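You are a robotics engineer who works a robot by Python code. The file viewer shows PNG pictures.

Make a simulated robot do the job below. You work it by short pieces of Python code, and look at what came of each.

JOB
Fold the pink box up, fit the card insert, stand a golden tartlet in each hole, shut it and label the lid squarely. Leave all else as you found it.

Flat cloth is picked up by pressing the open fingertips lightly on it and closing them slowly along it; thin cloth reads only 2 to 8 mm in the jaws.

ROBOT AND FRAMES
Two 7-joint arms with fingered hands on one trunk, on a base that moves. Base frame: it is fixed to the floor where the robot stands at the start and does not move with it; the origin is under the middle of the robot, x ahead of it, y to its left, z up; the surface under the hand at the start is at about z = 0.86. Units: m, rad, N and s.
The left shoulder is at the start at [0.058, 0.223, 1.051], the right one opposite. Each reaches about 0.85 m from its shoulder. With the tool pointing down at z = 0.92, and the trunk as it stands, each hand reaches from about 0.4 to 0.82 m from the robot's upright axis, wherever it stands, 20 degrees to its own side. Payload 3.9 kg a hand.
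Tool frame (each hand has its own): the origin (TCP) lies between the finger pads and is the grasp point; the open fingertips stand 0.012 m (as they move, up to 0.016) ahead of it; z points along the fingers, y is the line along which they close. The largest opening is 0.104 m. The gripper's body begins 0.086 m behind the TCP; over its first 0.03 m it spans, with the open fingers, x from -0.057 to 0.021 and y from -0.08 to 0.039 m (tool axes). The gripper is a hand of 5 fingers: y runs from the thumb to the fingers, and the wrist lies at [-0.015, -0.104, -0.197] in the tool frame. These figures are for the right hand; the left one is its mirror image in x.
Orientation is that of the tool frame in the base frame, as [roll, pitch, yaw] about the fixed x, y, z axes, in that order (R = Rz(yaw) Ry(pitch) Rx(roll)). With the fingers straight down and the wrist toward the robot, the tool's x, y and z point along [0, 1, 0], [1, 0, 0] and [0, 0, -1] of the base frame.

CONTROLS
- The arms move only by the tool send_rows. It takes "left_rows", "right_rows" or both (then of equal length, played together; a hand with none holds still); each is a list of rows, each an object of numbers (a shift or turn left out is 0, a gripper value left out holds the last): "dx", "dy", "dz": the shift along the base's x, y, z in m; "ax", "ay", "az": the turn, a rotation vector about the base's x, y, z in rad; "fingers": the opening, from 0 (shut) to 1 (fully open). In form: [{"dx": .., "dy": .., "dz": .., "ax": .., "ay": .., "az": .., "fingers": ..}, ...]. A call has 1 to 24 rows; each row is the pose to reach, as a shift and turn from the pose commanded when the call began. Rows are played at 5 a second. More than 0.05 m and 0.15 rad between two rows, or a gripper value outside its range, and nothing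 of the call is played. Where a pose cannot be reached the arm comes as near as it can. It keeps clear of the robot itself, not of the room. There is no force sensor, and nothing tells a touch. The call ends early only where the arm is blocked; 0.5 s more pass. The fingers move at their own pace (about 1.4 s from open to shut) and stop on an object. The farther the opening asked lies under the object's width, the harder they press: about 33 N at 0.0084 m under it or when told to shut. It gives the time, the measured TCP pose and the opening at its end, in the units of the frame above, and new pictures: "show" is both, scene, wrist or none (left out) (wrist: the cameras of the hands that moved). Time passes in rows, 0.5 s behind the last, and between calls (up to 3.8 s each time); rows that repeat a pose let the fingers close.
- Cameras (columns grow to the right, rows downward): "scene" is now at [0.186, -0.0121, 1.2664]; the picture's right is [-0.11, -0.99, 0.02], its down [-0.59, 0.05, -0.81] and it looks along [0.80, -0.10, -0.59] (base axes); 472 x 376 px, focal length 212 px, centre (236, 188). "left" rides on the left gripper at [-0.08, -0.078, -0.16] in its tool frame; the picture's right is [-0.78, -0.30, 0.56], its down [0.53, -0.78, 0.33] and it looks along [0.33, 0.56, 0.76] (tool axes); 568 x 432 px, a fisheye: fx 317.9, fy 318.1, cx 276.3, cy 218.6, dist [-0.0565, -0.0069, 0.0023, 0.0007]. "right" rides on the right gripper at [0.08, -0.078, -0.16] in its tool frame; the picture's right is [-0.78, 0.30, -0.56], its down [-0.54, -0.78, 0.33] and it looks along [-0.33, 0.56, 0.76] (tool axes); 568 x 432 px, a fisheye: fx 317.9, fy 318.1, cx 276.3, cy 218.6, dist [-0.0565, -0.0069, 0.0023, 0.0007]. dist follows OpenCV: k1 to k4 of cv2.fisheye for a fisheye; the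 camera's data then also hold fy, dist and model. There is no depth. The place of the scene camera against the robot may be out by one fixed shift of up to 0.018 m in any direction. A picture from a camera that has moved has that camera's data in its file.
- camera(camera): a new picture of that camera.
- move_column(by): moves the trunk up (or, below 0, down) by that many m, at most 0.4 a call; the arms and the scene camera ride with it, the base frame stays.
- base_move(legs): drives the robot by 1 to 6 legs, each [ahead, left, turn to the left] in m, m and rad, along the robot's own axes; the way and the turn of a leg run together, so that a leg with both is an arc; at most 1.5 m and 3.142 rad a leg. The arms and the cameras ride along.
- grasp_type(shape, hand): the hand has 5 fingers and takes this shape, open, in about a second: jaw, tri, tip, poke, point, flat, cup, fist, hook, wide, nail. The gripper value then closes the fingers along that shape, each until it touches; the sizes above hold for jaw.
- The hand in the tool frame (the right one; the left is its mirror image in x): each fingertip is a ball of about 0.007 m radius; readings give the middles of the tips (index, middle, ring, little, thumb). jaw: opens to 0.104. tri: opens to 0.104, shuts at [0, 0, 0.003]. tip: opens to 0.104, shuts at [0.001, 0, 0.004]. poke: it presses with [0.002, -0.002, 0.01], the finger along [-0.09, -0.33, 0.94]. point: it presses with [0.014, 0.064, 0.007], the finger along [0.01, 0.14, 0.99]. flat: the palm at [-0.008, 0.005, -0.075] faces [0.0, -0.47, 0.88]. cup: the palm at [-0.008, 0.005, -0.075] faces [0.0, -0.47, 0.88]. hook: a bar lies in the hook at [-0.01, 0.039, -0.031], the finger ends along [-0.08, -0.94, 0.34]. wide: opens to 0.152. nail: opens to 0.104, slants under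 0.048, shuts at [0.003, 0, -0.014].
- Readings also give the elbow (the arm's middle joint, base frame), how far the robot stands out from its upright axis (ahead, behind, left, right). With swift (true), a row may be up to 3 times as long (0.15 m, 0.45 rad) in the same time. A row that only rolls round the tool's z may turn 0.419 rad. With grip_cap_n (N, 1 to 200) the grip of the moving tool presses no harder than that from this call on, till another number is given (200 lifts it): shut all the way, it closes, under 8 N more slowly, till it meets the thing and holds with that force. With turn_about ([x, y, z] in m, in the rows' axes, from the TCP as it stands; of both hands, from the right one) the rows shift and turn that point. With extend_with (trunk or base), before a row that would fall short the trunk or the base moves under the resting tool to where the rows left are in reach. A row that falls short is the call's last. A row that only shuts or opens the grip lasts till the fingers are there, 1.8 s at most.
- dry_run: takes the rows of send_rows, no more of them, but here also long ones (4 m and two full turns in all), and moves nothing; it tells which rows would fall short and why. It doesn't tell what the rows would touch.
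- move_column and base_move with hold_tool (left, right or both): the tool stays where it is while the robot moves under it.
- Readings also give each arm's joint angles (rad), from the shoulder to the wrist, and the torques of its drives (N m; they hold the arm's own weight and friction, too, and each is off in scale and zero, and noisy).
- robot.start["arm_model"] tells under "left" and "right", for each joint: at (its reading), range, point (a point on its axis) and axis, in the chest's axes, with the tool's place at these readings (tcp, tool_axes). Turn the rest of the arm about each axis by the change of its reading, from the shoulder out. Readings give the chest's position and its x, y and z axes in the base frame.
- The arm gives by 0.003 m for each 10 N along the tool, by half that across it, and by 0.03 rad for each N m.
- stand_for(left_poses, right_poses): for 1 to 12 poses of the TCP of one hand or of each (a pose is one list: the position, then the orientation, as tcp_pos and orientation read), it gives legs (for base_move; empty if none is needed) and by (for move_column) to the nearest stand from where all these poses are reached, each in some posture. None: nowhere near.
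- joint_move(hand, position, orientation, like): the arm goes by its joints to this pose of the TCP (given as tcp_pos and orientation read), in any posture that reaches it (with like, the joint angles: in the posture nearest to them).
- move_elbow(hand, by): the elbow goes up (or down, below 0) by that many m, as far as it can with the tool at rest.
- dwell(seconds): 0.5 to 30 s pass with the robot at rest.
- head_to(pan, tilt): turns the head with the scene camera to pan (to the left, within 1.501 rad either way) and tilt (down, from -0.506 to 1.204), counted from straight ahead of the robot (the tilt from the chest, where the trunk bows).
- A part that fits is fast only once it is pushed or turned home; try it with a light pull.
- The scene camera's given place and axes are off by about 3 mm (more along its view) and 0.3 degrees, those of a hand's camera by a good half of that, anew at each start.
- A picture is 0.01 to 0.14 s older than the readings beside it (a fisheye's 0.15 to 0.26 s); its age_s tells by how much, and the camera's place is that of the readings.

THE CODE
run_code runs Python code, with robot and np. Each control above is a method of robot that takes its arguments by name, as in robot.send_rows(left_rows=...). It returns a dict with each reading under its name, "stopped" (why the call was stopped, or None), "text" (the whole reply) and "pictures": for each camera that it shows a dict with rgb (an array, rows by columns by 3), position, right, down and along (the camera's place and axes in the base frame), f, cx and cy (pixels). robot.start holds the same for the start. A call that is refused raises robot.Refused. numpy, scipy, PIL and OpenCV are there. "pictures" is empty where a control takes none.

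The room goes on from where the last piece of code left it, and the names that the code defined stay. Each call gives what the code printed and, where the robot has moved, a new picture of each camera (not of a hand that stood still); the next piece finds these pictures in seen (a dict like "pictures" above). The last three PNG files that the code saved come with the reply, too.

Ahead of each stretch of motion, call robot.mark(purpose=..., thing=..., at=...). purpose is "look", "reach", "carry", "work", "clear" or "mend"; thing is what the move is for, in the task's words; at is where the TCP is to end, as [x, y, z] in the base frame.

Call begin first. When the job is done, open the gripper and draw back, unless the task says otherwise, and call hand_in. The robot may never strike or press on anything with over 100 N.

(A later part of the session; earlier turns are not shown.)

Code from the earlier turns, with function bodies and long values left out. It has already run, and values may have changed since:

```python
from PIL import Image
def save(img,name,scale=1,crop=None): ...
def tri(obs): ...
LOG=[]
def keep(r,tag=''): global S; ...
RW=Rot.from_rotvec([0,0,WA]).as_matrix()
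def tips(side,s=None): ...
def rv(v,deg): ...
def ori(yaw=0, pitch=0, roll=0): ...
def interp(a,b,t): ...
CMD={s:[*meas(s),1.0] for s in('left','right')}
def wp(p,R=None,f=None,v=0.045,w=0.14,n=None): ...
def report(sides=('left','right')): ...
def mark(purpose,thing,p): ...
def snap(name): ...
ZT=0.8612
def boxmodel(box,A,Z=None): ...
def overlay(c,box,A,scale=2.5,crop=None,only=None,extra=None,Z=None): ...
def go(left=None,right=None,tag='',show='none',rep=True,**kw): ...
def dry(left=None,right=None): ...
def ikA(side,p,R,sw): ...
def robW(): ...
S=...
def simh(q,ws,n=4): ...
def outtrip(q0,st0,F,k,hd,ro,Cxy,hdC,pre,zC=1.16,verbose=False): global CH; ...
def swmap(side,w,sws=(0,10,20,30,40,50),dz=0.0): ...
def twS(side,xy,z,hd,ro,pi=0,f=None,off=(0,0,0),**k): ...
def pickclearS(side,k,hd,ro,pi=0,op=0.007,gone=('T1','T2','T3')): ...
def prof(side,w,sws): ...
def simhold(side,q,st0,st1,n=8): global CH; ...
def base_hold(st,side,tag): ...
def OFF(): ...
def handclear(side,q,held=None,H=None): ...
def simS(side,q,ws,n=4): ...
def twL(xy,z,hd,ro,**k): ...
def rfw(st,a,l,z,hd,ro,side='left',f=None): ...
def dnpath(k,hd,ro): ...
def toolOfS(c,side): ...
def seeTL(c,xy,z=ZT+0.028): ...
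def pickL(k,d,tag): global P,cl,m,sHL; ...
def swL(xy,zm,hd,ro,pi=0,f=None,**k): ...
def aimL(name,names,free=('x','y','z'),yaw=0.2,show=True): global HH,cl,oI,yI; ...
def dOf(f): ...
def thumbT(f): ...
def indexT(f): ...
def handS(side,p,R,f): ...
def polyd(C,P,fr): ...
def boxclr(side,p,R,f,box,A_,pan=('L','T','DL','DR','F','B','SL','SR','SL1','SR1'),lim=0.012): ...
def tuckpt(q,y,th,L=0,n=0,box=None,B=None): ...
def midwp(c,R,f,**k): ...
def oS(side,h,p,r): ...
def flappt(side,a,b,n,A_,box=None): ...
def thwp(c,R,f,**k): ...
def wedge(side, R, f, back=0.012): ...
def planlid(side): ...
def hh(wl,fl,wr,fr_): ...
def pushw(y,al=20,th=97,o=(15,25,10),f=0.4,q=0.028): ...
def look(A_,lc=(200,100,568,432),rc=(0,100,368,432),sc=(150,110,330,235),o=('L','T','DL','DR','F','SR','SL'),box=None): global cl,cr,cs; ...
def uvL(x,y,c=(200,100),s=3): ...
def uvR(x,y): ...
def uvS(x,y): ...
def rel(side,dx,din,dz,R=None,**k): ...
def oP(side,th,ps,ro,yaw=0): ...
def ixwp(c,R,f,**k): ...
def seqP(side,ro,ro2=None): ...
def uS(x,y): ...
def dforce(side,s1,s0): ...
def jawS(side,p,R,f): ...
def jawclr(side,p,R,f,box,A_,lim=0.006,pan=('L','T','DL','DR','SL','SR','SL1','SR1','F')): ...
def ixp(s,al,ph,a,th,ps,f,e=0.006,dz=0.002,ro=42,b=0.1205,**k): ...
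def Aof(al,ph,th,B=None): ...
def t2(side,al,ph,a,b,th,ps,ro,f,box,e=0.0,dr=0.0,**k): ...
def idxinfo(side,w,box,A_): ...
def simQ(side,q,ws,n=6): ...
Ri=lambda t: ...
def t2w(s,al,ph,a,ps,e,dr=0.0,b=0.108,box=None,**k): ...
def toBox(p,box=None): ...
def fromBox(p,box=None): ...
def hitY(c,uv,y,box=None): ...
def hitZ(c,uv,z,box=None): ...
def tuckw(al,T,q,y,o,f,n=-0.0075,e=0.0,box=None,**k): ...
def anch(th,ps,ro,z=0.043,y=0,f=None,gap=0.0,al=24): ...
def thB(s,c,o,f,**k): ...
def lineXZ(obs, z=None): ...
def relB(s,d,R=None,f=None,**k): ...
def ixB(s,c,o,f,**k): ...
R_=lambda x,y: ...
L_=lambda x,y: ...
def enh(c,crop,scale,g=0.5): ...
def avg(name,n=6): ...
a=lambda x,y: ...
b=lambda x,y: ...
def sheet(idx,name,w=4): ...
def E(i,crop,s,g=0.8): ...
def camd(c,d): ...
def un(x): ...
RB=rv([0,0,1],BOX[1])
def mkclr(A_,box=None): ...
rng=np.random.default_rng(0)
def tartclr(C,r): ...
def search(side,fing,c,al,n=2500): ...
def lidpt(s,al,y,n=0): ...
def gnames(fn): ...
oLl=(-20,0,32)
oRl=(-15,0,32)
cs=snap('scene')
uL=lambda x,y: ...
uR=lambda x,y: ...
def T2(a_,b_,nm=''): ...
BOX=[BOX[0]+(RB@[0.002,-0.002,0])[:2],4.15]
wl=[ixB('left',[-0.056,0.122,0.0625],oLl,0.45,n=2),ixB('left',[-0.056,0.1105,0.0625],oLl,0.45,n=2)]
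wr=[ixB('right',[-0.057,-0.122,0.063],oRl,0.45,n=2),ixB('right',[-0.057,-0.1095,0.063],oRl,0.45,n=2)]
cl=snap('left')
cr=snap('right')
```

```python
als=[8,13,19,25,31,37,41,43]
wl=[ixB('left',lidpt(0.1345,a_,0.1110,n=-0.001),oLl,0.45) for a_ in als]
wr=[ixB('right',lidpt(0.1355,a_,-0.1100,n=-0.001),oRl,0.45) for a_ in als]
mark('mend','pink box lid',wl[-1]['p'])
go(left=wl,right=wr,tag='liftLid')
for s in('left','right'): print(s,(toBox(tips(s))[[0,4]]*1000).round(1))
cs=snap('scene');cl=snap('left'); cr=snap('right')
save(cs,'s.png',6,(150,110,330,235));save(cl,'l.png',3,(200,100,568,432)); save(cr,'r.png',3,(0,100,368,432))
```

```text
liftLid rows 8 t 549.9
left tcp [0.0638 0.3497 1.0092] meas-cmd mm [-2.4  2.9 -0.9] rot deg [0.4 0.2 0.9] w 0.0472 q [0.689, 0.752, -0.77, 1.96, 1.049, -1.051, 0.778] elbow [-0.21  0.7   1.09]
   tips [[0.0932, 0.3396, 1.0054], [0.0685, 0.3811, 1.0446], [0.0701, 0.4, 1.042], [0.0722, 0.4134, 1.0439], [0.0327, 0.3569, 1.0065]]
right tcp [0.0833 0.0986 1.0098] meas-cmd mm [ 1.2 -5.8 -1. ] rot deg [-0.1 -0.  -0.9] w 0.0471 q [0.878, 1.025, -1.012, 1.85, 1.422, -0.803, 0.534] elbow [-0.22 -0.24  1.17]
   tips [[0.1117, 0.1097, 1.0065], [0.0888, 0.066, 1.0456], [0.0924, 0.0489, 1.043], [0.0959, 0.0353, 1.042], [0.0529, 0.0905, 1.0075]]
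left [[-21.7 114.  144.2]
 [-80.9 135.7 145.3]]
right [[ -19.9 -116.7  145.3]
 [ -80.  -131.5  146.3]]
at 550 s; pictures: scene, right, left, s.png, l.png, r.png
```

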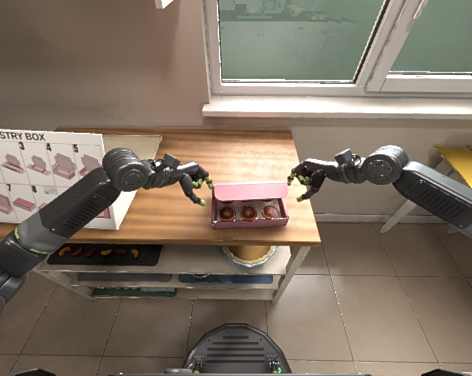

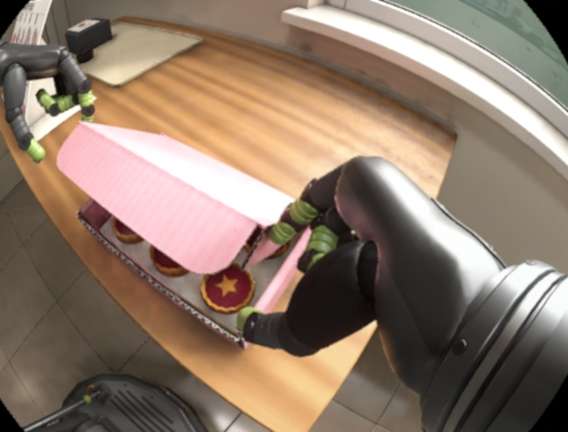

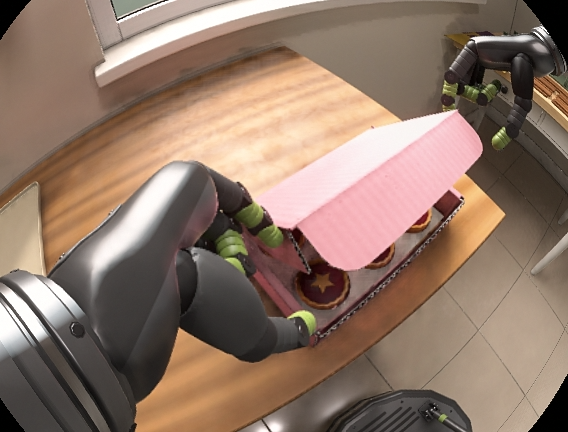

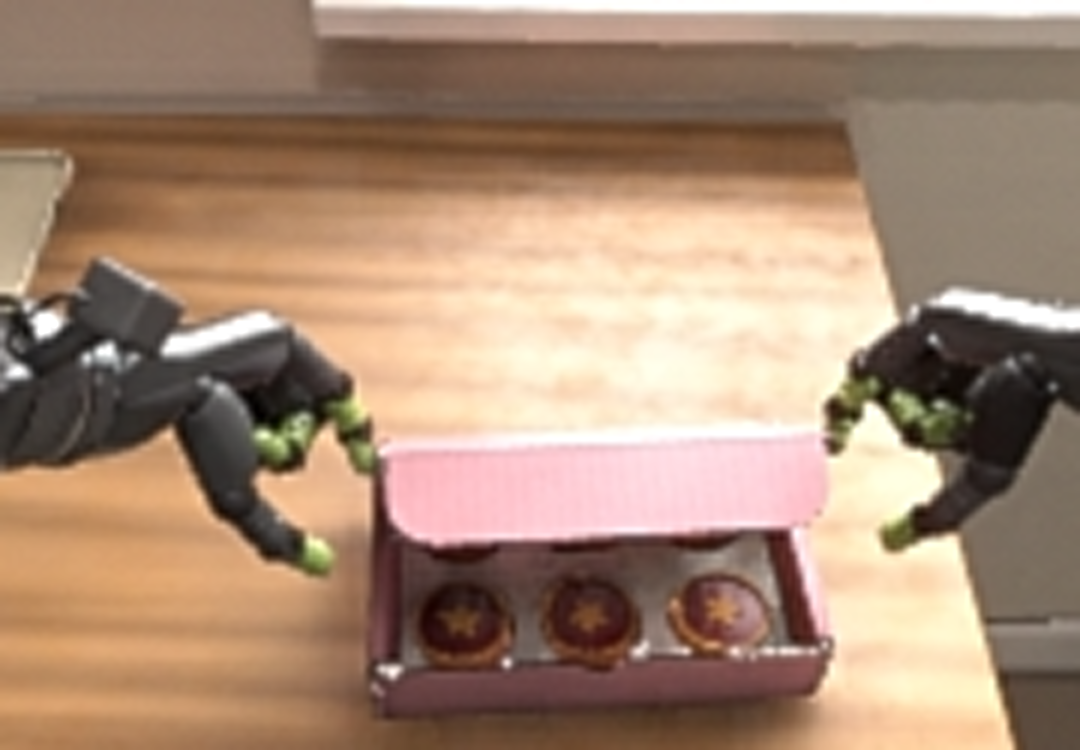

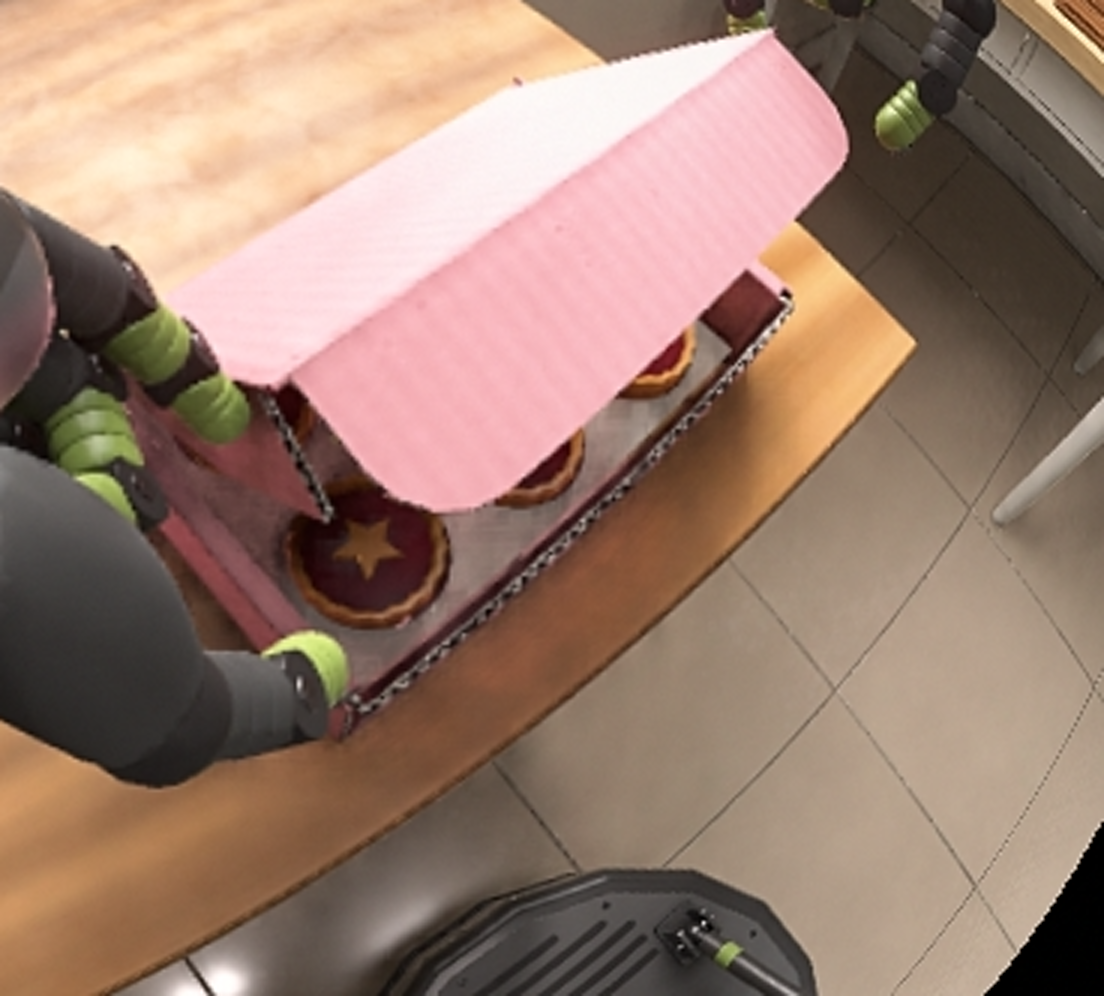

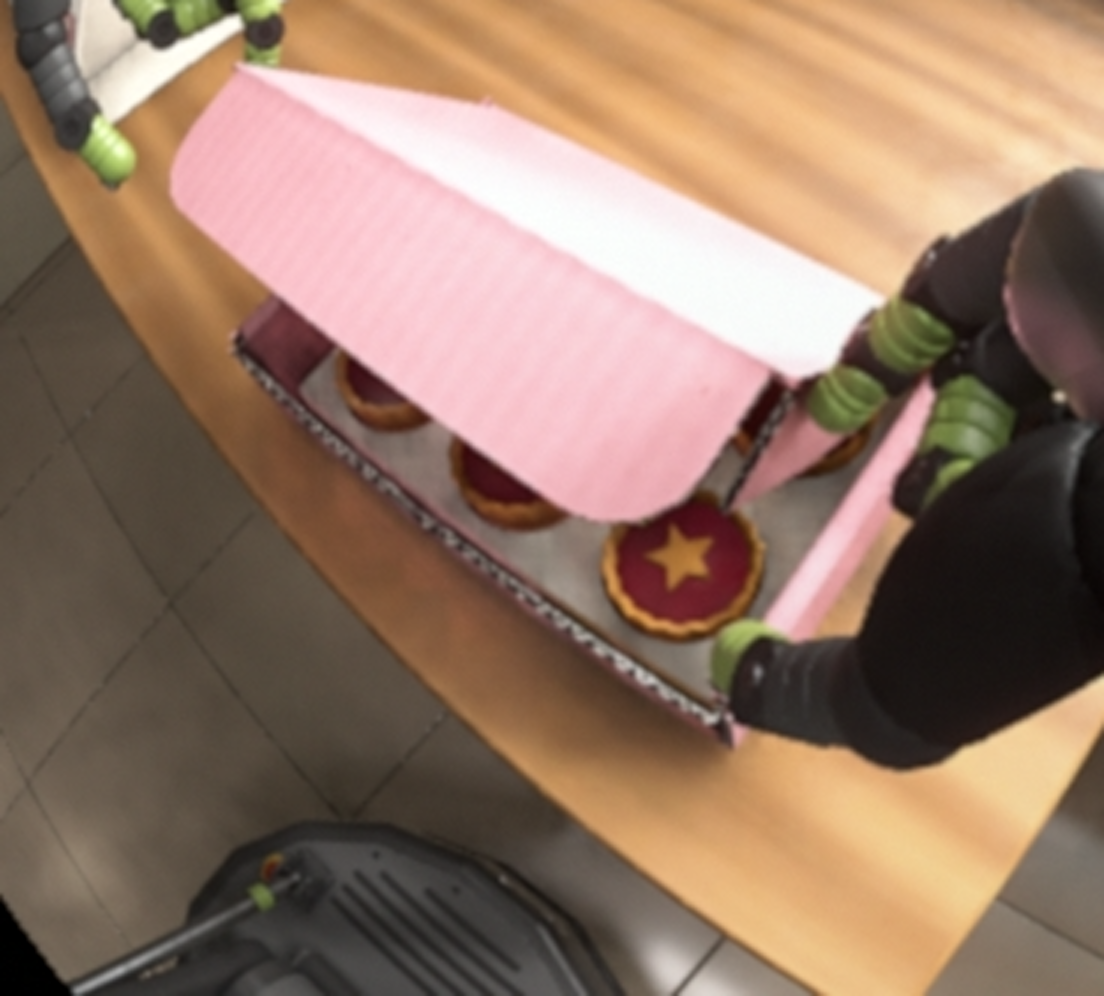

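```python
T2((275,388),(236,64),'lidFL');T2((773,30),(795,383),'lidFR');T2((355,712),(236,343),'wFL');T2((790,300),(718,715),'wFR')
for nm,c_,uv in [('iFR',cl,uL(733,350)),('iFL',cr,uR(298,385))]: print(nm,hitZ(c_,uv,0.0135).round(4))
print('sFL',hitZ(cl,uL(367,548),0.023).round(4),'sFR',hitZ(cr,uR(680,558),0.023).round(4))
Ah=Aof(42,95,62,90)
Image.fromarray(overlay(cl,BOX,Ah,scale=4,crop=(240,95,490,360),only=('L','T','DL','DR','F','SL1','SR1'))).save('l.png')
Image.fromarray(overlay(cr,BOX,Ah,scale=4,crop=(45,110,320,360),only=('L','T','DL','DR','F','SL1','SR1'))).save('r.png')
```

```text
lidFL [-29.3 105.2 160.8] [0.9 0.6]
lidFR [ -27.6 -111.3  159.5] [1.8 2.9]
wFL [-76.2 115.7  51.6] [1.2 0.8]
wFR [ -75.7 -119.8   53.1] [1.5 2.1]
iFR [-0.0642 -0.113   0.0135]
iFL [-0.066   0.108   0.0135]
sFL [-0.0286  0.0703  0.023 ] sFR [-0.0338 -0.0739  0.023 ]
at 550 s; pictures: l.png, r.png
```

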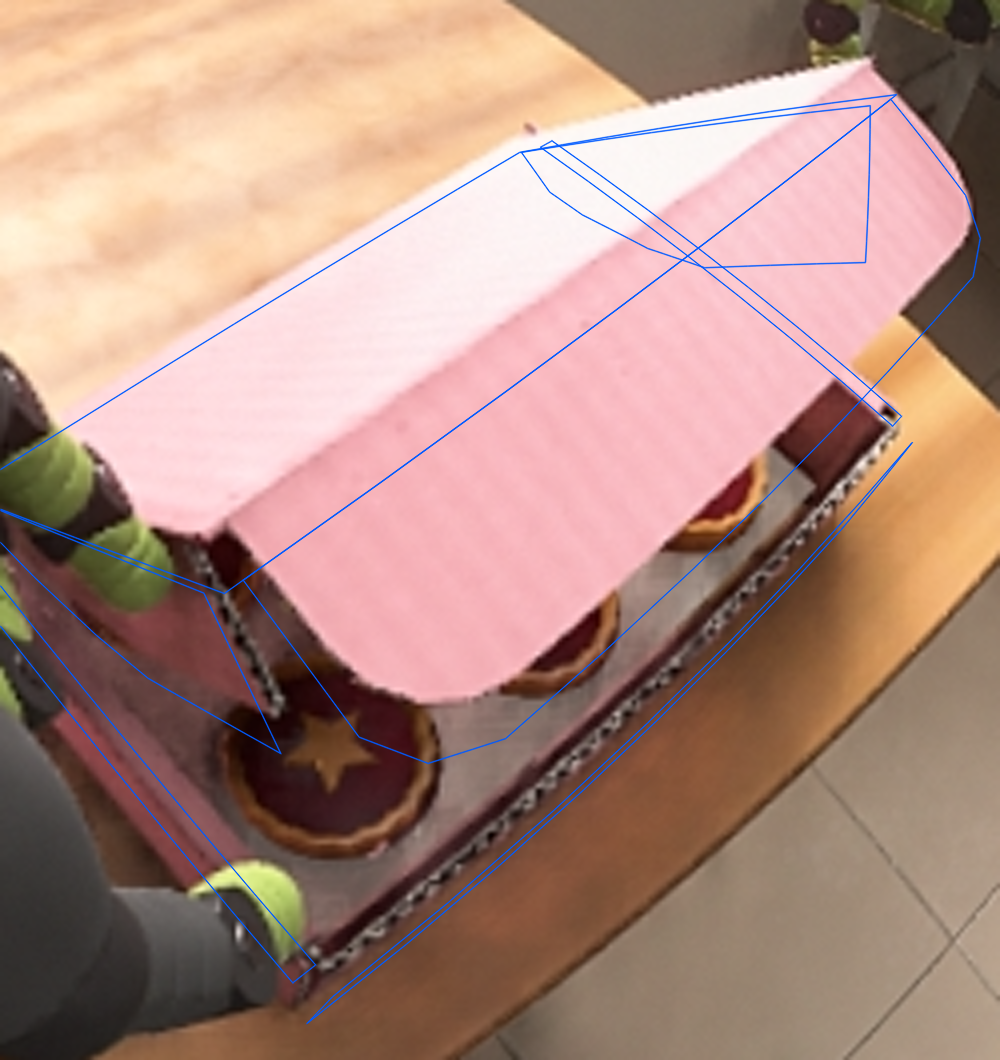

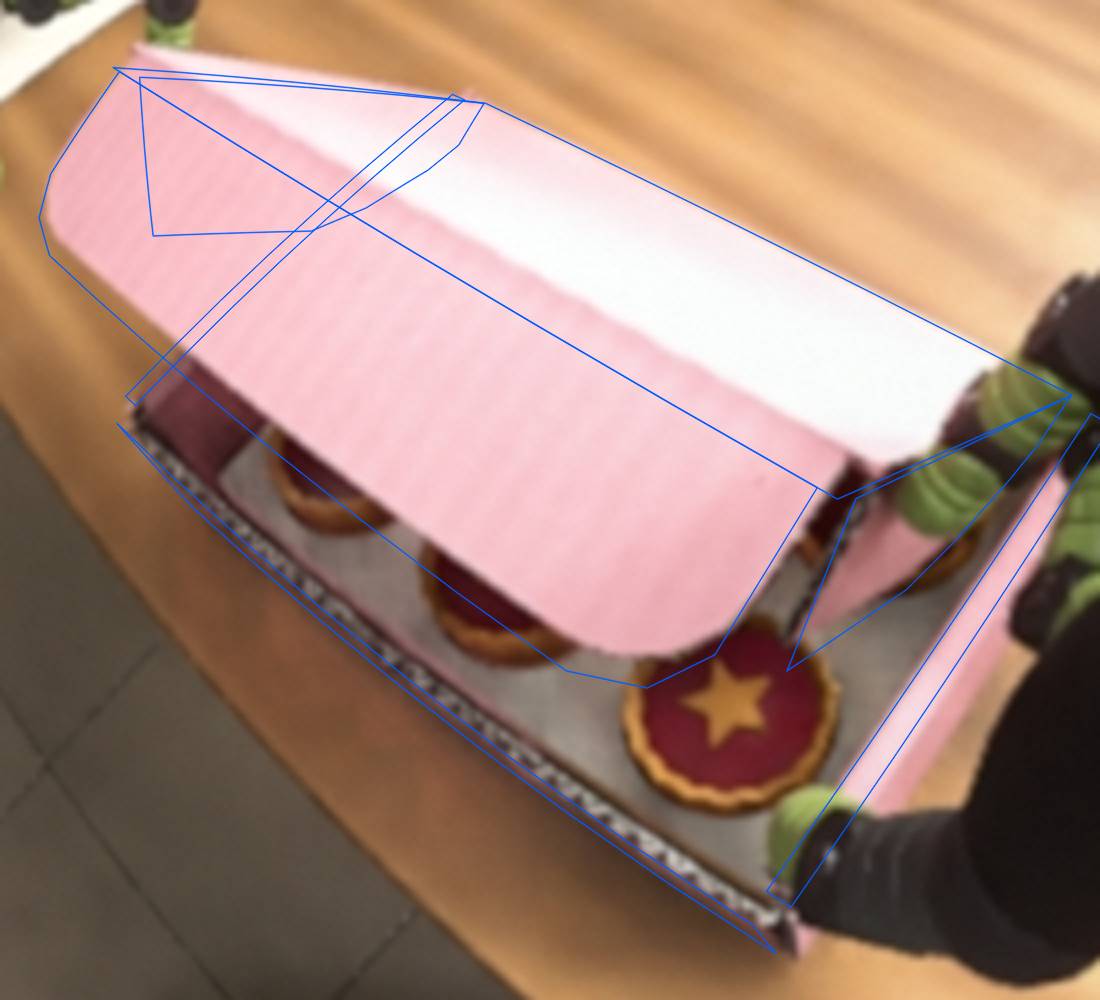

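```python
BOX=[BOX[0]+(RB@[0.003,-0.001,0])[:2],4.15]
clrs=[mkclr({**Aof(al,80,62,89),'F':88}) for al in (43.5,)]
def evR(c,o,f_,side='right',cl_=None):
    w=ixB(side,c,o,f_); m={}
    for clr_ in (cl_ or clrs):
        for k,v in clr_(side,w['p'],w['R'],f_).items():
            if k=='tab': v=v.copy(); v[0]=1; v[1]+=0.01
            if v.min()<m.get(k,(9,))[0]: m[k]=(v.min(),int(v.argmin()))
    Cc,rr=handS(side,w['p'],w['R'],f_); t=tartclr(Cc,rr); t[0]+=0.004; t[1]+=0.004; m['tart']=(t.min(),int(t.argmin()))
    k=min(m,key=lambda k:m[k][0]); return m[k][0],k,m[k][1],m
import itertools,time
t0=time.time(); out=[]
for th_,ps_,ro_,f_ in itertools.product((-10,0,10,20,30),(-5,5,15),(30,38,46,54),(0.7,0.85,1.0)):
    e=evR([0.004,-0.028,0.025],(th_,ps_,ro_),f_); out.append((round(e[0]*1000,1),e[1],e[2],th_,ps_,ro_,f_))
out.sort(reverse=True); [print(o) for o in out[:14]]; print(time.time()-t0)
```

```text
(np.float64(5.5), 'F', 23, 10, -5, 30, 1.0)
(np.float64(4.9), 'F', 7, 20, -5, 30, 0.85)
(np.float64(4.0), 'DR', 25, 10, -5, 30, 0.85)
(np.float64(2.3), 'T', 28, 10, 5, 38, 1.0)
(np.float64(2.2), 'T', 28, 20, 5, 38, 0.85)
(np.float64(1.2), 'T', 28, 10, 5, 38, 0.85)
(np.float64(1.0), 'SR1', 25, 10, -5, 38, 0.85)
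(np.float64(1.0), 'F', 23, 20, 5, 38, 1.0)
(np.float64(0.7), 'SR1', 25, 20, -5, 38, 0.85)
(np.float64(0.3), 'SR1', 25, 10, -5, 38, 1.0)
(np.float64(-1.9), 'F', 23, 20, -5, 30, 1.0)
(np.float64(-2.0), 'DR', 25, 0, -5, 30, 1.0)
(np.float64(-2.5), 'F', 23, 20, -5, 38, 1.0)
(np.float64(-2.7), 'F', 7, 30, -5, 38, 0.85)
0.8781754970550537
at 550 s; pictures: none, as the robot has not moved
```

```python
def search2(side,fing,c,A_,n=1500,keepn=4,it=250):
    clr=mkclr(A_); T_=thumbT if fing=='th' else indexT; i0=7 if fing=='th' else 0
    def ev(x):
        R=rv([0,0,1],BOX[1])@ori(*x[:3]); f=np.clip(x[3],0.0,1); p=fromBox(c)-R@T_(f)
        o=clr(side,p,R,f); C,r=handS(side,p,R,f); t=tartclr(C,r); t[i0]=1; t[i0+1]+=0.008; t[i0+2]+=0.004; o['tart']=t; o['tab'][i0]=1; o['tab'][i0+1]+=0.01
        m={k:v.min() for k,v in o.items()}; k=min(m,key=m.get); return m[k],k,int(o[k].argmin()),R,p
    X=np.c_[rng.uniform(-110,110,n),rng.uniform(-20,70,n),rng.uniform(-60,60,n),rng.uniform(0.0,1,n)]
    v=np.array([ev(x)[0] for x in X]); X=X[np.argsort(-v)[:keepn]]; out=[]
    for x in X:
        b=ev(x)[0]
        for i in range(it):
            y=x+rng.normal(size=4)*[6,5,5,0.08]*(1 if i<it*.6 else .4); y[3]=np.clip(y[3],0,1); e=ev(y)[0]
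            if e>b: x,b=y,e
        e=ev(x); sols=[max([s[0] for s in ikA(side,e[4],e[3],sw)] or [-9]) for sw in(-40,-20,0,20,40)]
        print(side,fing,'clr',round(b*1000,1),e[1],e[2],x.round(2),'z',(RB.T@e[3][:,2]).round(2),'y',(RB.T@e[3][:,1]).round(2),np.round(sols,2))
A43={**Aof(43.5,80,62,89),'F':88}
for side in('right','left'):
    for fing in('th','ix'): search2(side,fing,[0.004,-0.028,0.025],A43)
```

```text
right th clr 6.7 F 29 [-29.42  28.61  29.18   0.11] z [ 0.63  0.14 -0.77] y [ 0.65 -0.63  0.42] [0.64 0.52 0.45 0.18 0.  ]
right th clr 8.6 F 29 [-32.65  22.06  30.37   0.  ] z [ 0.57  0.19 -0.8 ] y [ 0.68 -0.66  0.32] [0.65 0.55 0.44 0.16 0.05]
right th clr 6.9 F 13 [-21.81  29.13  21.1    0.  ] z [ 0.57  0.11 -0.81] y [ 0.75 -0.49  0.45] [0.71 0.6  0.53 0.36 0.08]
right th clr 7.0 T 32 [-36.32  23.68  34.12   0.26] z [ 0.63  0.18 -0.76] y [ 0.6  -0.72  0.33] [0.62 0.52 0.35 0.08 0.06]
right ix clr 4.5 F 9 [-50.91 -12.96  41.86   0.59] z [ 0.36  0.58 -0.73] y [ 0.73 -0.66 -0.17] [ 0.67  0.57  0.26 -0.05  0.1 ]
right ix clr 11.4 T 29 [ 20.07   3.52 -45.26   1.  ] z [ 0.3  -0.64 -0.7 ] y [0.92 0.38 0.04] [0.41 0.35 0.36 0.36 0.11]
right ix clr 4.3 F 10 [-51.08 -11.22  40.99   0.6 ] z [ 0.38  0.56 -0.74] y [ 0.72 -0.68 -0.15] [ 0.67  0.55  0.25 -0.02  0.1 ]
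right ix clr 8.7 DR 25 [-13.09   2.6   32.31   0.88] z [ 0.17  0.51 -0.84] y [ 0.97 -0.25  0.04] [0.63 0.63 0.63 0.41 0.06]
left th clr 10.2 tart 0 [ 45.35  32.21 -23.24   0.18] z [ 0.61  0.14 -0.78] y [0.44 0.75 0.49] [ 0.11  0.11  0.08  0.   -0.1 ]
left th clr 10.3 F 29 [ 45.97  33.73 -25.27   0.29] z [ 0.64  0.15 -0.75] y [0.41 0.76 0.5 ] [ 0.11  0.11  0.08  0.   -0.1 ]
left th clr 10.4 tart 10 [ 54.48  38.47 -28.47   0.57] z [ 0.67  0.29 -0.69] y [0.21 0.81 0.55] [-0.02 -0.02 -0.05 -0.1  -0.18]
left th clr 10.5 tart 10 [ 45.42  32.16 -24.06   0.2 ] z [ 0.62  0.14 -0.77] y [0.44 0.76 0.49] [ 0.12  0.12  0.08  0.01 -0.09]
left ix clr 12.6 tart 3 [-23.4    2.28  47.91   0.98] z [ 0.33  0.66 -0.67] y [ 0.91 -0.42  0.03] [ 0.27  0.26  0.22  0.12 -0.01]
left ix clr 6.4 tart 8 [ 34.19   6.57 -37.58   0.  ] z [ 0.44 -0.44 -0.79] y [0.78 0.62 0.09] [0.51 0.5  0.25 0.12 0.14]
left ix clr 3.9 tart 8 [ 21.02  20.2  -19.05   0.  ] z [ 0.43 -0.16 -0.89] y [0.84 0.44 0.33] [0.41 0.43 0.38 0.28 0.14]
left ix clr 9.7 tart 18 [  5.39   2.81 -31.83   0.99] z [ 0.1  -0.52 -0.85] y [0.99 0.12 0.04] [0.69 0.74 0.68 0.36 0.03]
at 550 s; pictures: none, as the robot has not moved
```

```python
import heapq
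def field(side,R,f_,T_,i0,A_,xs,ys,zs):
    P,fr=boxmodel(BOX,A_); C0,r=handS(side,-R@T_(f_),R,f_); C0=np.vstack([C0]); 
    G=np.array([[x,y,z] for x in xs for y in ys for z in zs]); Gw=fromBox(G)
    best=np.full(len(G),9.); 
    for j in range(len(r)):
        Cj=Gw+C0[j]; d=np.full(len(G),9.)
        for k in ('L','T','DL','DR','F','SL','SR','SL1','SR1','SL2','SR2'): d=np.minimum(d,polyd(Cj,P[k],fr[k])-r[j])
        t=tartclr(Cj,r[j])+(0.004 if j in(i0,i0+1) else 0); d=np.minimum(d,t)
        d=np.minimum(d,Cj[:,2]-ZT-r[j]-(0 if j==i0 else 0.005)); best=np.minimum(best,d)
    return G.reshape(len(xs),len(ys),len(zs),3),best.reshape(len(xs),len(ys),len(zs))
def widest(G,Fd,start,goalfn,cap=0.012):
    s=tuple(np.unravel_index(np.linalg.norm(G-start,axis=3).argmin(),Fd.shape)); pq=[(0,s)]; prev={s:None}; dist={s:0}
    while pq:
        d,u=heapq.heappop(pq)
        if d>dist[u]: continue
        if goalfn(G[u],Fd[u]): break
        for dv in itertools.product((-1,0,1),repeat=3):
            v=tuple(np.add(u,dv))
            if any(a<0 or a>=b for a,b in zip(v,Fd.shape)) or v==u: continue
            nd=d+np.linalg.norm(dv)*(1+np.exp(min(20,(cap-Fd[v])/0.002)))
            if nd<dist.get(v,1e18): dist[v]=nd; prev[v]=u; heapq.heappush(pq,(nd,v))
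    path=[]
    while u is not None: path.append((G[u],Fd[u])); u=prev[u]
    return path[::-1]
xs=np.arange(-0.126,0.01,0.005); zs=np.arange(0.025,0.11,0.005)
for nm,side,x,T_,i0,ys in [('Rth','right',(-32.6,22,30.4,0.0),thumbT,7,np.arange(-0.153,0.0,0.005)),('Rix','right',(-13.1,2.6,32.3,0.88),indexT,0,np.arange(-0.153,0.0,0.005)),('Lix','left',(5.4,2.8,-31.8,1.0),indexT,0,np.arange(-0.038,0.15,0.005))]:
    R=rv([0,0,1],BOX[1])@ori(*x[:3]); G,Fd=field(side,R,x[3],T_,i0,A43,xs,ys,zs)
    pa=widest(G,Fd,np.array([0.004,-0.028,0.025]),lambda g,c:g[0]<-0.1 and c>0.015)
    print(nm,'min',round(min(c for g,c in pa)*1000,1)); print([(tuple((g*1000).round().astype(int).tolist()),round(float(c)*1000)) for g,c in pa[::2]])
```

```text
Rth min 0.5
[((4, -28, 25), 6), ((-6, -33, 30), 9), ((-16, -38, 35), 8), ((-21, -48, 40), 6), ((-26, -58, 40), 2), ((-36, -68, 40), 1), ((-46, -78, 45), 2), ((-56, -78, 55), 3), ((-66, -83, 65), 7), ((-76, -88, 75), 11), ((-86, -88, 80), 16), ((-96, -88, 80), 20)]
Rix min 1.6
[((4, -28, 25), 8), ((4, -38, 30), 4), ((-6, -48, 40), 2), ((-11, -58, 50), 2), ((-11, -68, 50), 2), ((-16, -78, 50), 2), ((-26, -78, 50), 2), ((-36, -83, 55), 5), ((-46, -88, 60), 11), ((-56, -88, 65), 15), ((-66, -88, 75), 16), ((-76, -88, 80), 18), ((-86, -88, 80), 19), ((-96, -88, 80), 22)]
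Lix min 1.5
[((4, -28, 25), 7), ((4, -18, 25), 7), ((4, -8, 25), 7), ((4, 2, 25), 7), ((4, 12, 25), 7), ((4, 22, 25), 6), ((-1, 32, 30), 4), ((-1, 42, 35), 4), ((-6, 52, 45), 1), ((-6, 62, 50), 1), ((-16, 72, 50), 2), ((-26, 72, 50), 2), ((-36, 77, 55), 7), ((-46, 82, 60), 12), ((-56, 82, 65), 17), ((-66, 82, 75), 16), ((-76, 82, 80), 18), ((-86, 82, 80), 19), ((-96, 82, 80), 22)]
at 550 s; pictures: none, as the robot has not moved
```

```python
Pm,frm=boxmodel(BOX,A43); PAN=('L','T','DL','DR','F','SL','SR','SL1','SR1','SL2','SR2')
def pathclr(side,T_,i0,X,ns=4,detail=False):
    Cs=[];rs=[];ex=[]
    for k in range(len(X)-1):
        for t in np.linspace(0,1,ns+1)[(0 if k==0 else 1):]:
            x=X[k]*(1-t)+X[k+1]*t; R=RB@ori(*x[3:6]); f=np.clip(x[6],0,1)
            C,r=handS(side,fromBox(x[:3])-R@T_(f),R,f); Cs.append(C); rs.append(r); e=np.zeros(len(r)); e[i0]=0.004; e[i0+1]=0.003; ex.append(e)
    n=len(rs[0]); C=np.vstack(Cs); r=np.concatenate(rs); ex=np.concatenate(ex)
    Dd=np.array([polyd(C,Pm[k],frm[k])-r for k in PAN]+[tartclr(C,r)+ex,C[:,2]-ZT-0.0135-r+2*ex])
    if detail:
        Dd=Dd.reshape(len(Dd),-1,n); return [(round(float(Dd[:,i].min())*1000,1),(PAN+('tart','ins'))[np.unravel_index(Dd[:,i].argmin(),Dd[:,i].shape)[0]],int(np.unravel_index(Dd[:,i].argmin(),Dd[:,i].shape)[1])) for i in range(Dd.shape[1])]
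    return -0.0015*np.log(np.exp(-Dd/0.0015).sum())
def optpath(side,T_,i0,X,it=2500):
    X=np.array(X,float); sc=np.array([.004,.004,.003,5,4,4,.07])
    def cost(X): return pathclr(side,T_,i0,X)-2e-6*np.sum((np.diff(X[:,3:6],axis=0))**2)*0.3-0.002*np.sum(np.diff(X[:,6])**2)
    b=cost(X)
    for i in range(it):
        Y=X.copy(); k=rng.integers(len(X)); d=rng.normal(size=7)*sc*(1 if i<it*.6 else .4)*(rng.random(7)<.6)
        if rng.random()<.3: Y[:,3:]+=d[3:]
        else: Y[k]+=d
        Y[-1,:3]=X[-1,:3]; Y[0,0]=min(Y[0,0],-0.10); Y[:,6]=np.clip(Y[:,6],0,1)
        e=cost(Y)
        if e>b: X,b=Y,e
    return X
t0=time.time()
for nm,side,T_,i0,X in [('Rix','right',indexT,0,[[-0.1,-0.088,0.08,-13,3,32,.88],[-0.056,-0.085,0.065,-13,3,32,.88],[-0.02,-0.06,0.045,-13,8,32,.88],[0.004,-0.031,0.025,-13,3,32,.88]]),
                         ('Rth','right',thumbT,7,[[-0.1,-0.06,0.08,-32,40,30,.1],[-0.066,-0.05,0.062,-32,38,30,.1],[-0.03,-0.04,0.04,-32,30,30,.1],[0.004,-0.031,0.025,-32,22,30,.1]])]:
    X=optpath(side,T_,i0,X); print(nm,time.time()-t0); print(np.round(X,3)); print(pathclr(side,T_,i0,X,detail=True)); globals()['X_'+nm]=X
```

```text
Rix 67.74167490005493
[[ -0.114  -0.093   0.098 -10.946  18.435  34.513   0.942]
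 [ -0.143  -0.125   0.091 -12.142  17.823  34.151   0.957]
 [ -0.001  -0.052   0.051 -10.497  10.435  32.432   0.876]
 [  0.004  -0.031   0.025 -18.907  -0.853  34.365   0.872]]
[(46.6, 'ins', 7), (45.2, 'ins', 7), (43.7, 'ins', 7), (42.3, 'ins', 7), (40.9, 'ins', 7), (30.8, 'F', 0), (10.8, 'F', 0), (7.7, 'T', 26), (5.2, 'T', 26), (4.5, 'F', 23), (4.5, 'F', 23), (5.8, 'F', 23), (4.8, 'ins', 7)]
Rth 144.26135873794556
[[ -0.107  -0.061   0.075 -48.249  34.478  50.841   0.14 ]
 [ -0.173  -0.065   0.106 -48.351  33.541  51.25    0.139]
 [ -0.006  -0.026   0.047 -43.958  27.778  46.034   0.165]
 [  0.004  -0.031   0.025 -44.147  22.888  32.858   0.288]]
[(24.0, 'F', 7), (41.9, 'F', 7), (59.9, 'F', 7), (75.3, 'T', 0), (87.2, 'ins', 23), (53.1, 'F', 7), (14.3, 'F', 7), (10.1, 'T', 6), (8.4, 'T', 26), (11.1, 'F', 29), (9.9, 'F', 29), (8.9, 'tart', 8), (6.8, 'tart', 9)]
at 550 s; pictures: none, as the robot has not moved
```

```python
XR=np.array([[-0.125,-0.054,0.089,-47,32,49,.2],[-0.07,-0.042,0.069,-46,31,49,.2],[-0.008,-0.030,0.047,-44,28,46,.2],[0.004,-0.034,0.026,-44,24,35,.2]])
print(pathclr('right',thumbT,7,XR,ns=5,detail=True))
def thX(x,side='right',**k): return thwp(fromBox(x[:3]),RB@ori(*x[3:6]),x[6],**k)
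qL=np.array(S['left_joint angles']); qR=np.array(S['right_joint angles'])
wr0=[ixB('right',lidpt(0.1355,43,-0.130)+[-0.003,0,0],oRl,0.45,n=2),thX([-0.135,-0.13,0.125,-10,15,40,.33]),thX(XR[0])]
wr1=[thX(x) for x in XR[1:]]
print(simQ('right',qR,wr0+wr1)); print(simS('right',qR,wr0+wr1))
def chk(side,ws,A_,n=5,lim=0.012):
    cur=list(CMD[side]); out={}
    for j,w in enumerate(ws):
        for t in np.linspace(0,1,n+1)[1:]:
            p_,R_=interp(cur,(w['p'],w['R']),t); f_=cur[2]+(w['f']-cur[2])*t
            for k,v in boxclr(side,p_,R_,f_,BOX,A_,lim=lim).items():
                if v<out.get(k,(99,))[0]: out[k]=(v,j,round(float(t),1))
        cur=[w['p'],w['R'],w['f']]
    return out
print(chk('right',wr0,A43))
for oa in [(0,0,20),(-5,0,18),(0,0,24)]:
    wl0=[ixB('left',lidpt(0.1345,43,0.131)+[-0.003,0,0],oLl,0.45,n=2),ixB('left',[-0.02,0.140,0.08],oa,0.45),ixB('left',[-0.012,0.1305,0.036],oa,0.45)]
    print(oa,simQ('left',qL,wl0),chk('left',wl0,A43), 'cam',toBox(wl0[-1]['p']+wl0[-1]['R']@[-0.08,-0.078,-0.16]).round(3), [hh(wl0[-1],0.45,w,0.2) for w in wr0[-1:]+wr1])
```

```text
[(46.7, 'F', 7), (35.7, 'F', 7), (25.1, 'F', 7), (15.6, 'F', 7), (9.0, 'F', 7), (8.5, 'F', 8), (7.5, 'F', 8), (9.1, 'F', 20), (2.5, 'F', 23), (1.1, 'T', 26), (7.5, 'T', 26), (10.7, 'T', 26), (9.5, 'F', 29), (7.8, 'F', 29), (6.5, 'F', 29), (5.8, 'F', 29)]
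(array([ 0.2862,  0.1318, -0.7787,  1.6327, -0.7903, -1.3073,  1.9295]), {'m': 0.15, 'q6': 0.57, 'card': 0.359, 'dq': 0.29, 'sw': [-13, -10, -80, -76, -71, -69]})
(array([ 0.2855,  0.1311, -0.7776,  1.6327, -0.7911, -1.3066,  1.9287]), {}, 0.15, 0.0, -0.57, -69)
{'idx-L': (-1.2, 0, 0.2), 'idx-T': (10.8, 0, 0.2), 'idx-DR': (-3.6, 0, 0.2)}
(0, 0, 20) (array([ 0.5357,  0.6162, -0.8976,  1.9078,  0.4014, -1.1309,  1.1674]), {'m': 0.49, 'q6': 1.02, 'card': 0.171, 'dq': 0.11, 'sw': [-30, -35, -36]}) {'idx-L': (1.0, 0, 0.2), 'idx-DL': (-1.0, 0, 0.2), 'th-F': (5.8, 2, 1.0), 'idx-SL': (1.6, 2, 1.0), 'th-SL': (0.5, 2, 1.0), 'idx-SL1': (4.8, 2, 0.6), 'th-SL1': (3.8, 2, 0.6)} cam [-0.12   0.111  0.217] [0.1, 0.057, 0.032, 0.036]
(-5, 0, 18) (array([ 0.5642,  0.6322, -0.9111,  1.8918,  0.4683, -1.1084,  1.0629]), {'m': 0.51, 'q6': 1.02, 'card': 0.171, 'dq': 0.1, 'sw': [-30, -33, -34]}) {'idx-L': (1.0, 0, 0.2), 'idx-DL': (-1.0, 0, 0.2), 'idx-SL': (1.6, 2, 1.0), 'idx-SL1': (3.6, 2, 1.0), 'th-SL': (5.8, 2, 1.0), 'th-SL1': (8.4, 2, 1.0), 'th-F': (10.9, 2, 1.0)} cam [-0.122  0.115  0.217] [0.101, 0.058, 0.034, 0.039]
(0, 0, 24) (array([ 0.4959,  0.6327, -0.8573,  1.9041,  0.4361, -1.0543,  1.1596]), {'m': 0.49, 'q6': 1.02, 'card': 0.171, 'dq': 0.11, 'sw': [-30, -35, -36]}) {'idx-L': (1.0, 0, 0.2), 'idx-DL': (-1.0, 0, 0.2), 'th-F': (5.8, 2, 1.0), 'idx-SL': (1.7, 2, 1.0), 'th-SL': (0.5, 2, 1.0), 'idx-SL1': (4.9, 2, 0.6), 'th-SL1': (3.8, 2, 0.6)} cam [-0.12   0.124  0.218] [0.108, 0.067, 0.044, 0.047]
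at 550 s; pictures: none, as the robot has not moved
```

```python
BON=np.array([0.002,0.003,0.003,0.003,0,0,0,0,0,0,0,0,0])[:,None]
def pathclr2(side,T_,i0,X,ns=4):
    Cs=[];rs=[];ex=[]
    for k in range(len(X)-1):
        for t in np.linspace(0,1,ns+1)[(0 if k==0 else 1):]:
            x=X[k]*(1-t)+X[k+1]*t; R=RB@ori(*x[3:6]); f=np.clip(x[6],0,1)
            C,r=handS(side,fromBox(x[:3])-R@T_(f),R,f); Cs.append(C); rs.append(r); e=np.zeros(len(r)); e[i0]=0.004; e[i0+1]=0.003; ex.append(e)
    C=np.vstack(Cs); r=np.concatenate(rs); ex=np.concatenate(ex)
    Dd=np.array([polyd(C,Pm[k],frm[k])-r+b for k,b in (('L',.002),('T',.003),('DR',.003),('F',0),('SR',0),('SR1',0),('SR2',0))]+[tartclr(C,r)+ex,C[:,2]-ZT-0.0135-r+2*ex])
    return -0.001*np.log(np.exp(-Dd/0.001).sum())
def optpath2(X,it=2500):
    X=np.array(X,float); sc=np.array([.004,.004,.003,5,4,4,.07])
    def cost(X): return pathclr2('right',indexT,0,X)-0.4e-6*np.sum((np.diff(X[:,3:6],axis=0))**2)
    b=cost(X)
    for i in range(it):
        Y=X.copy(); k=rng.integers(len(X)); d=rng.normal(size=7)*sc*(1 if i<it*.5 else .4)*(rng.random(7)<.5)
        if rng.random()<.3: Y[:,3:]+=d[3:]
        else: Y[k,:6]+=d[:6]
        Y[-1,:3]=X[-1,:3]; Y[:,0]=X[:,0]; Y[:,6]=np.clip(Y[:,6],0,1)
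        e=cost(Y)
        if e>b: X,b=Y,e
    return X
t0=time.time()
for X in ([[-0.075,-0.09,0.078,-12,15,34,.9],[-0.04,-0.075,0.06,-12,14,33,.9],[-0.012,-0.052,0.047,-12,10,32,.9],[0.004,-0.029,0.026,-17,0,33,.9]],
          [[-0.075,-0.08,0.078,-35,15,40,.7],[-0.04,-0.065,0.06,-35,14,40,.7],[-0.012,-0.05,0.047,-35,10,40,.7],[0.004,-0.029,0.026,-35,0,40,.7]]):
    X=optpath2(X,2200); print(time.time()-t0); print(np.round(X,4)); print(pathclr('right',indexT,0,X,detail=True)); globals().setdefault('XS',[]).append(X)
```

```text
44.833125829696655
[[ -0.075   -0.0846   0.0872 -26.2788  16.0419  37.7241   0.8222]
 [ -0.04    -0.0929   0.0653 -26.4695  16.5619  37.7317   0.8222]
 [ -0.012   -0.0455   0.046  -10.8769   3.7888  32.261    0.8222]
 [  0.004   -0.029    0.026  -14.2703  -0.5179  34.1862   0.8222]]
[(24.7, 'T', 4), (22.8, 'F', 0), (21.3, 'DR', 3), (16.5, 'DR', 3), (9.8, 'F', 18), (6.3, 'F', 18), (-0.0, 'T', 26), (-0.6, 'T', 26), (4.4, 'T', 28), (2.6, 'T', 28), (2.0, 'T', 28), (2.7, 'T', 28), (4.3, 'DR', 25)]
91.53027653694153
[[ -0.075   -0.1106   0.1055 -23.9193  24.5041  36.5934   0.8351]
 [ -0.04    -0.0475   0.0665 -23.798   24.2402  36.3464   0.8351]
 [ -0.012   -0.0436   0.0469  -8.0788   4.0098  33.1736   0.8351]
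 [  0.004   -0.029    0.026  -14.3368  -0.4814  33.8372   0.8351]]
[(23.8, 'DR', 0), (18.2, 'T', 4), (16.5, 'T', 5), (18.2, 'T', 5), (8.7, 'F', 18), (4.9, 'F', 18), (-0.3, 'T', 26), (-0.7, 'T', 26), (4.0, 'T', 28), (2.4, 'T', 28), (2.0, 'T', 28), (2.7, 'T', 28), (4.5, 'DR', 25)]
at 550 s; pictures: none, as the robot has not moved
```

```python
def ixX(x,side='right',**k): return ixwp(fromBox(x[:3]),RB@ori(*x[3:6]),x[6],**k)
up=RB@np.array([0.002,0,0.002])
wr0=[wp(CMD['right'][0]+up+RB@[0,-0.003,0],CMD['right'][1],0.45),wp(CMD['right'][0]+up+RB@[0,-0.022,0],CMD['right'][1],0.45,n=2),ixX([-0.075,-0.14,0.115,-6,8,35,.7]),ixX([-0.08,-0.095,0.088,-24,16,37,.83])]
oA=(-5,0,18)
wl0=[wp(CMD['left'][0]+up+RB@[0,0.003,0],CMD['left'][1],0.45),wp(CMD['left'][0]+up+RB@[0,0.022,0],CMD['left'][1],0.45,n=2),ixB('left',[-0.02,0.142,0.085],oA,0.45,n=3),ixB('left',[-0.010,0.136,0.036],oA,0.45,n=3)]
print(chk('right',wr0,A43),chk('left',wl0,A43)); print(simQ('right',qR,wr0+[ixX(x) for x in XS[0][1:]]),simQ('left',qL,wl0))
if dry(left=wl0,right=wr0):
    mark('mend','card insert',wr0[-1]['p'])
    go(left=wl0,right=wr0,tag='toNudge')
    for s in('left','right'): print(s,(toBox(tips(s))[[0,4]]*1000).round(1))
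    cs=snap('scene');cl=snap('left'); cr=snap('right')
    save(cs,'s.png',6,(150,110,330,235));save(cl,'l.png',2); save(cr,'r.png',2)
```

```text
{'idx-L': (-4.0, 0, 0.6), 'idx-T': (9.3, 0, 0.2), 'idx-DR': (-7.1, 0, 0.2)} {'idx-L': (-1.9, 0, 0.2), 'idx-T': (11.3, 0, 0.2), 'idx-DL': (-4.1, 0, 0.2), 'idx-SL': (7.1, 3, 1.0), 'idx-SL1': (8.9, 3, 0.6), 'th-SL': (11.3, 3, 1.0)}
(array([ 0.5315,  0.6322, -1.0016,  1.863 ,  0.2996, -0.9061,  1.5169]), {'m': 0.2, 'q6': 0.61, 'card': 0.443, 'dq': 0.22, 'sw': [-14, -13, -7, -42, -45, -30, -32]}) (array([ 0.5654,  0.6454, -0.9076,  1.8885,  0.4816, -1.0972,  1.055 ]), {'m': 0.5, 'q6': 1.02, 'card': 0.168, 'dq': 0.1, 'sw': [-32, -30, -33, -33]})
left every row is in reach
right every row is in reach
toNudge rows 10 t 552.9
left tcp [0.0741 0.36   0.9019] meas-cmd mm [-2.5 -3.3  0.9] rot deg [ 0.1 -0.3 -0.1] w 0.0482 q [0.571, 0.646, -0.92, 1.904, 0.469, -1.108, 1.072] elbow [-0.22  0.67  1.05]
   tips [[0.1052, 0.3581, 0.898], [0.0705, 0.3823, 0.9438], [0.0675, 0.4011, 0.9456], [0.0663, 0.4138, 0.9506], [0.0422, 0.3601, 0.8987]]
right tcp [0.01   0.1485 0.9426] meas-cmd mm [0.8 0.2 1.3] rot deg [-0.1  0.3  0.1] w 0.0857 q [0.155, 0.707, -0.888, 2.292, -0.363, -1.218, 1.869] elbow [-0.31 -0.17  1.02]
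   tips [[0.0553, 0.1263, 0.9499], [-0.0181, 0.1227, 0.9729], [-0.0273, 0.1084, 0.9682], [-0.0344, 0.0966, 0.9656], [-0.0315, 0.1743, 0.9291]]
left [[-11.5 132.6  36.8]
 [-74.1 139.2  37.5]]
right [[ -78.   -95.    88.7]
 [-161.1  -40.8   67.9]]
at 553 s; pictures: scene, right, left, s.png, l.png, r.png
```

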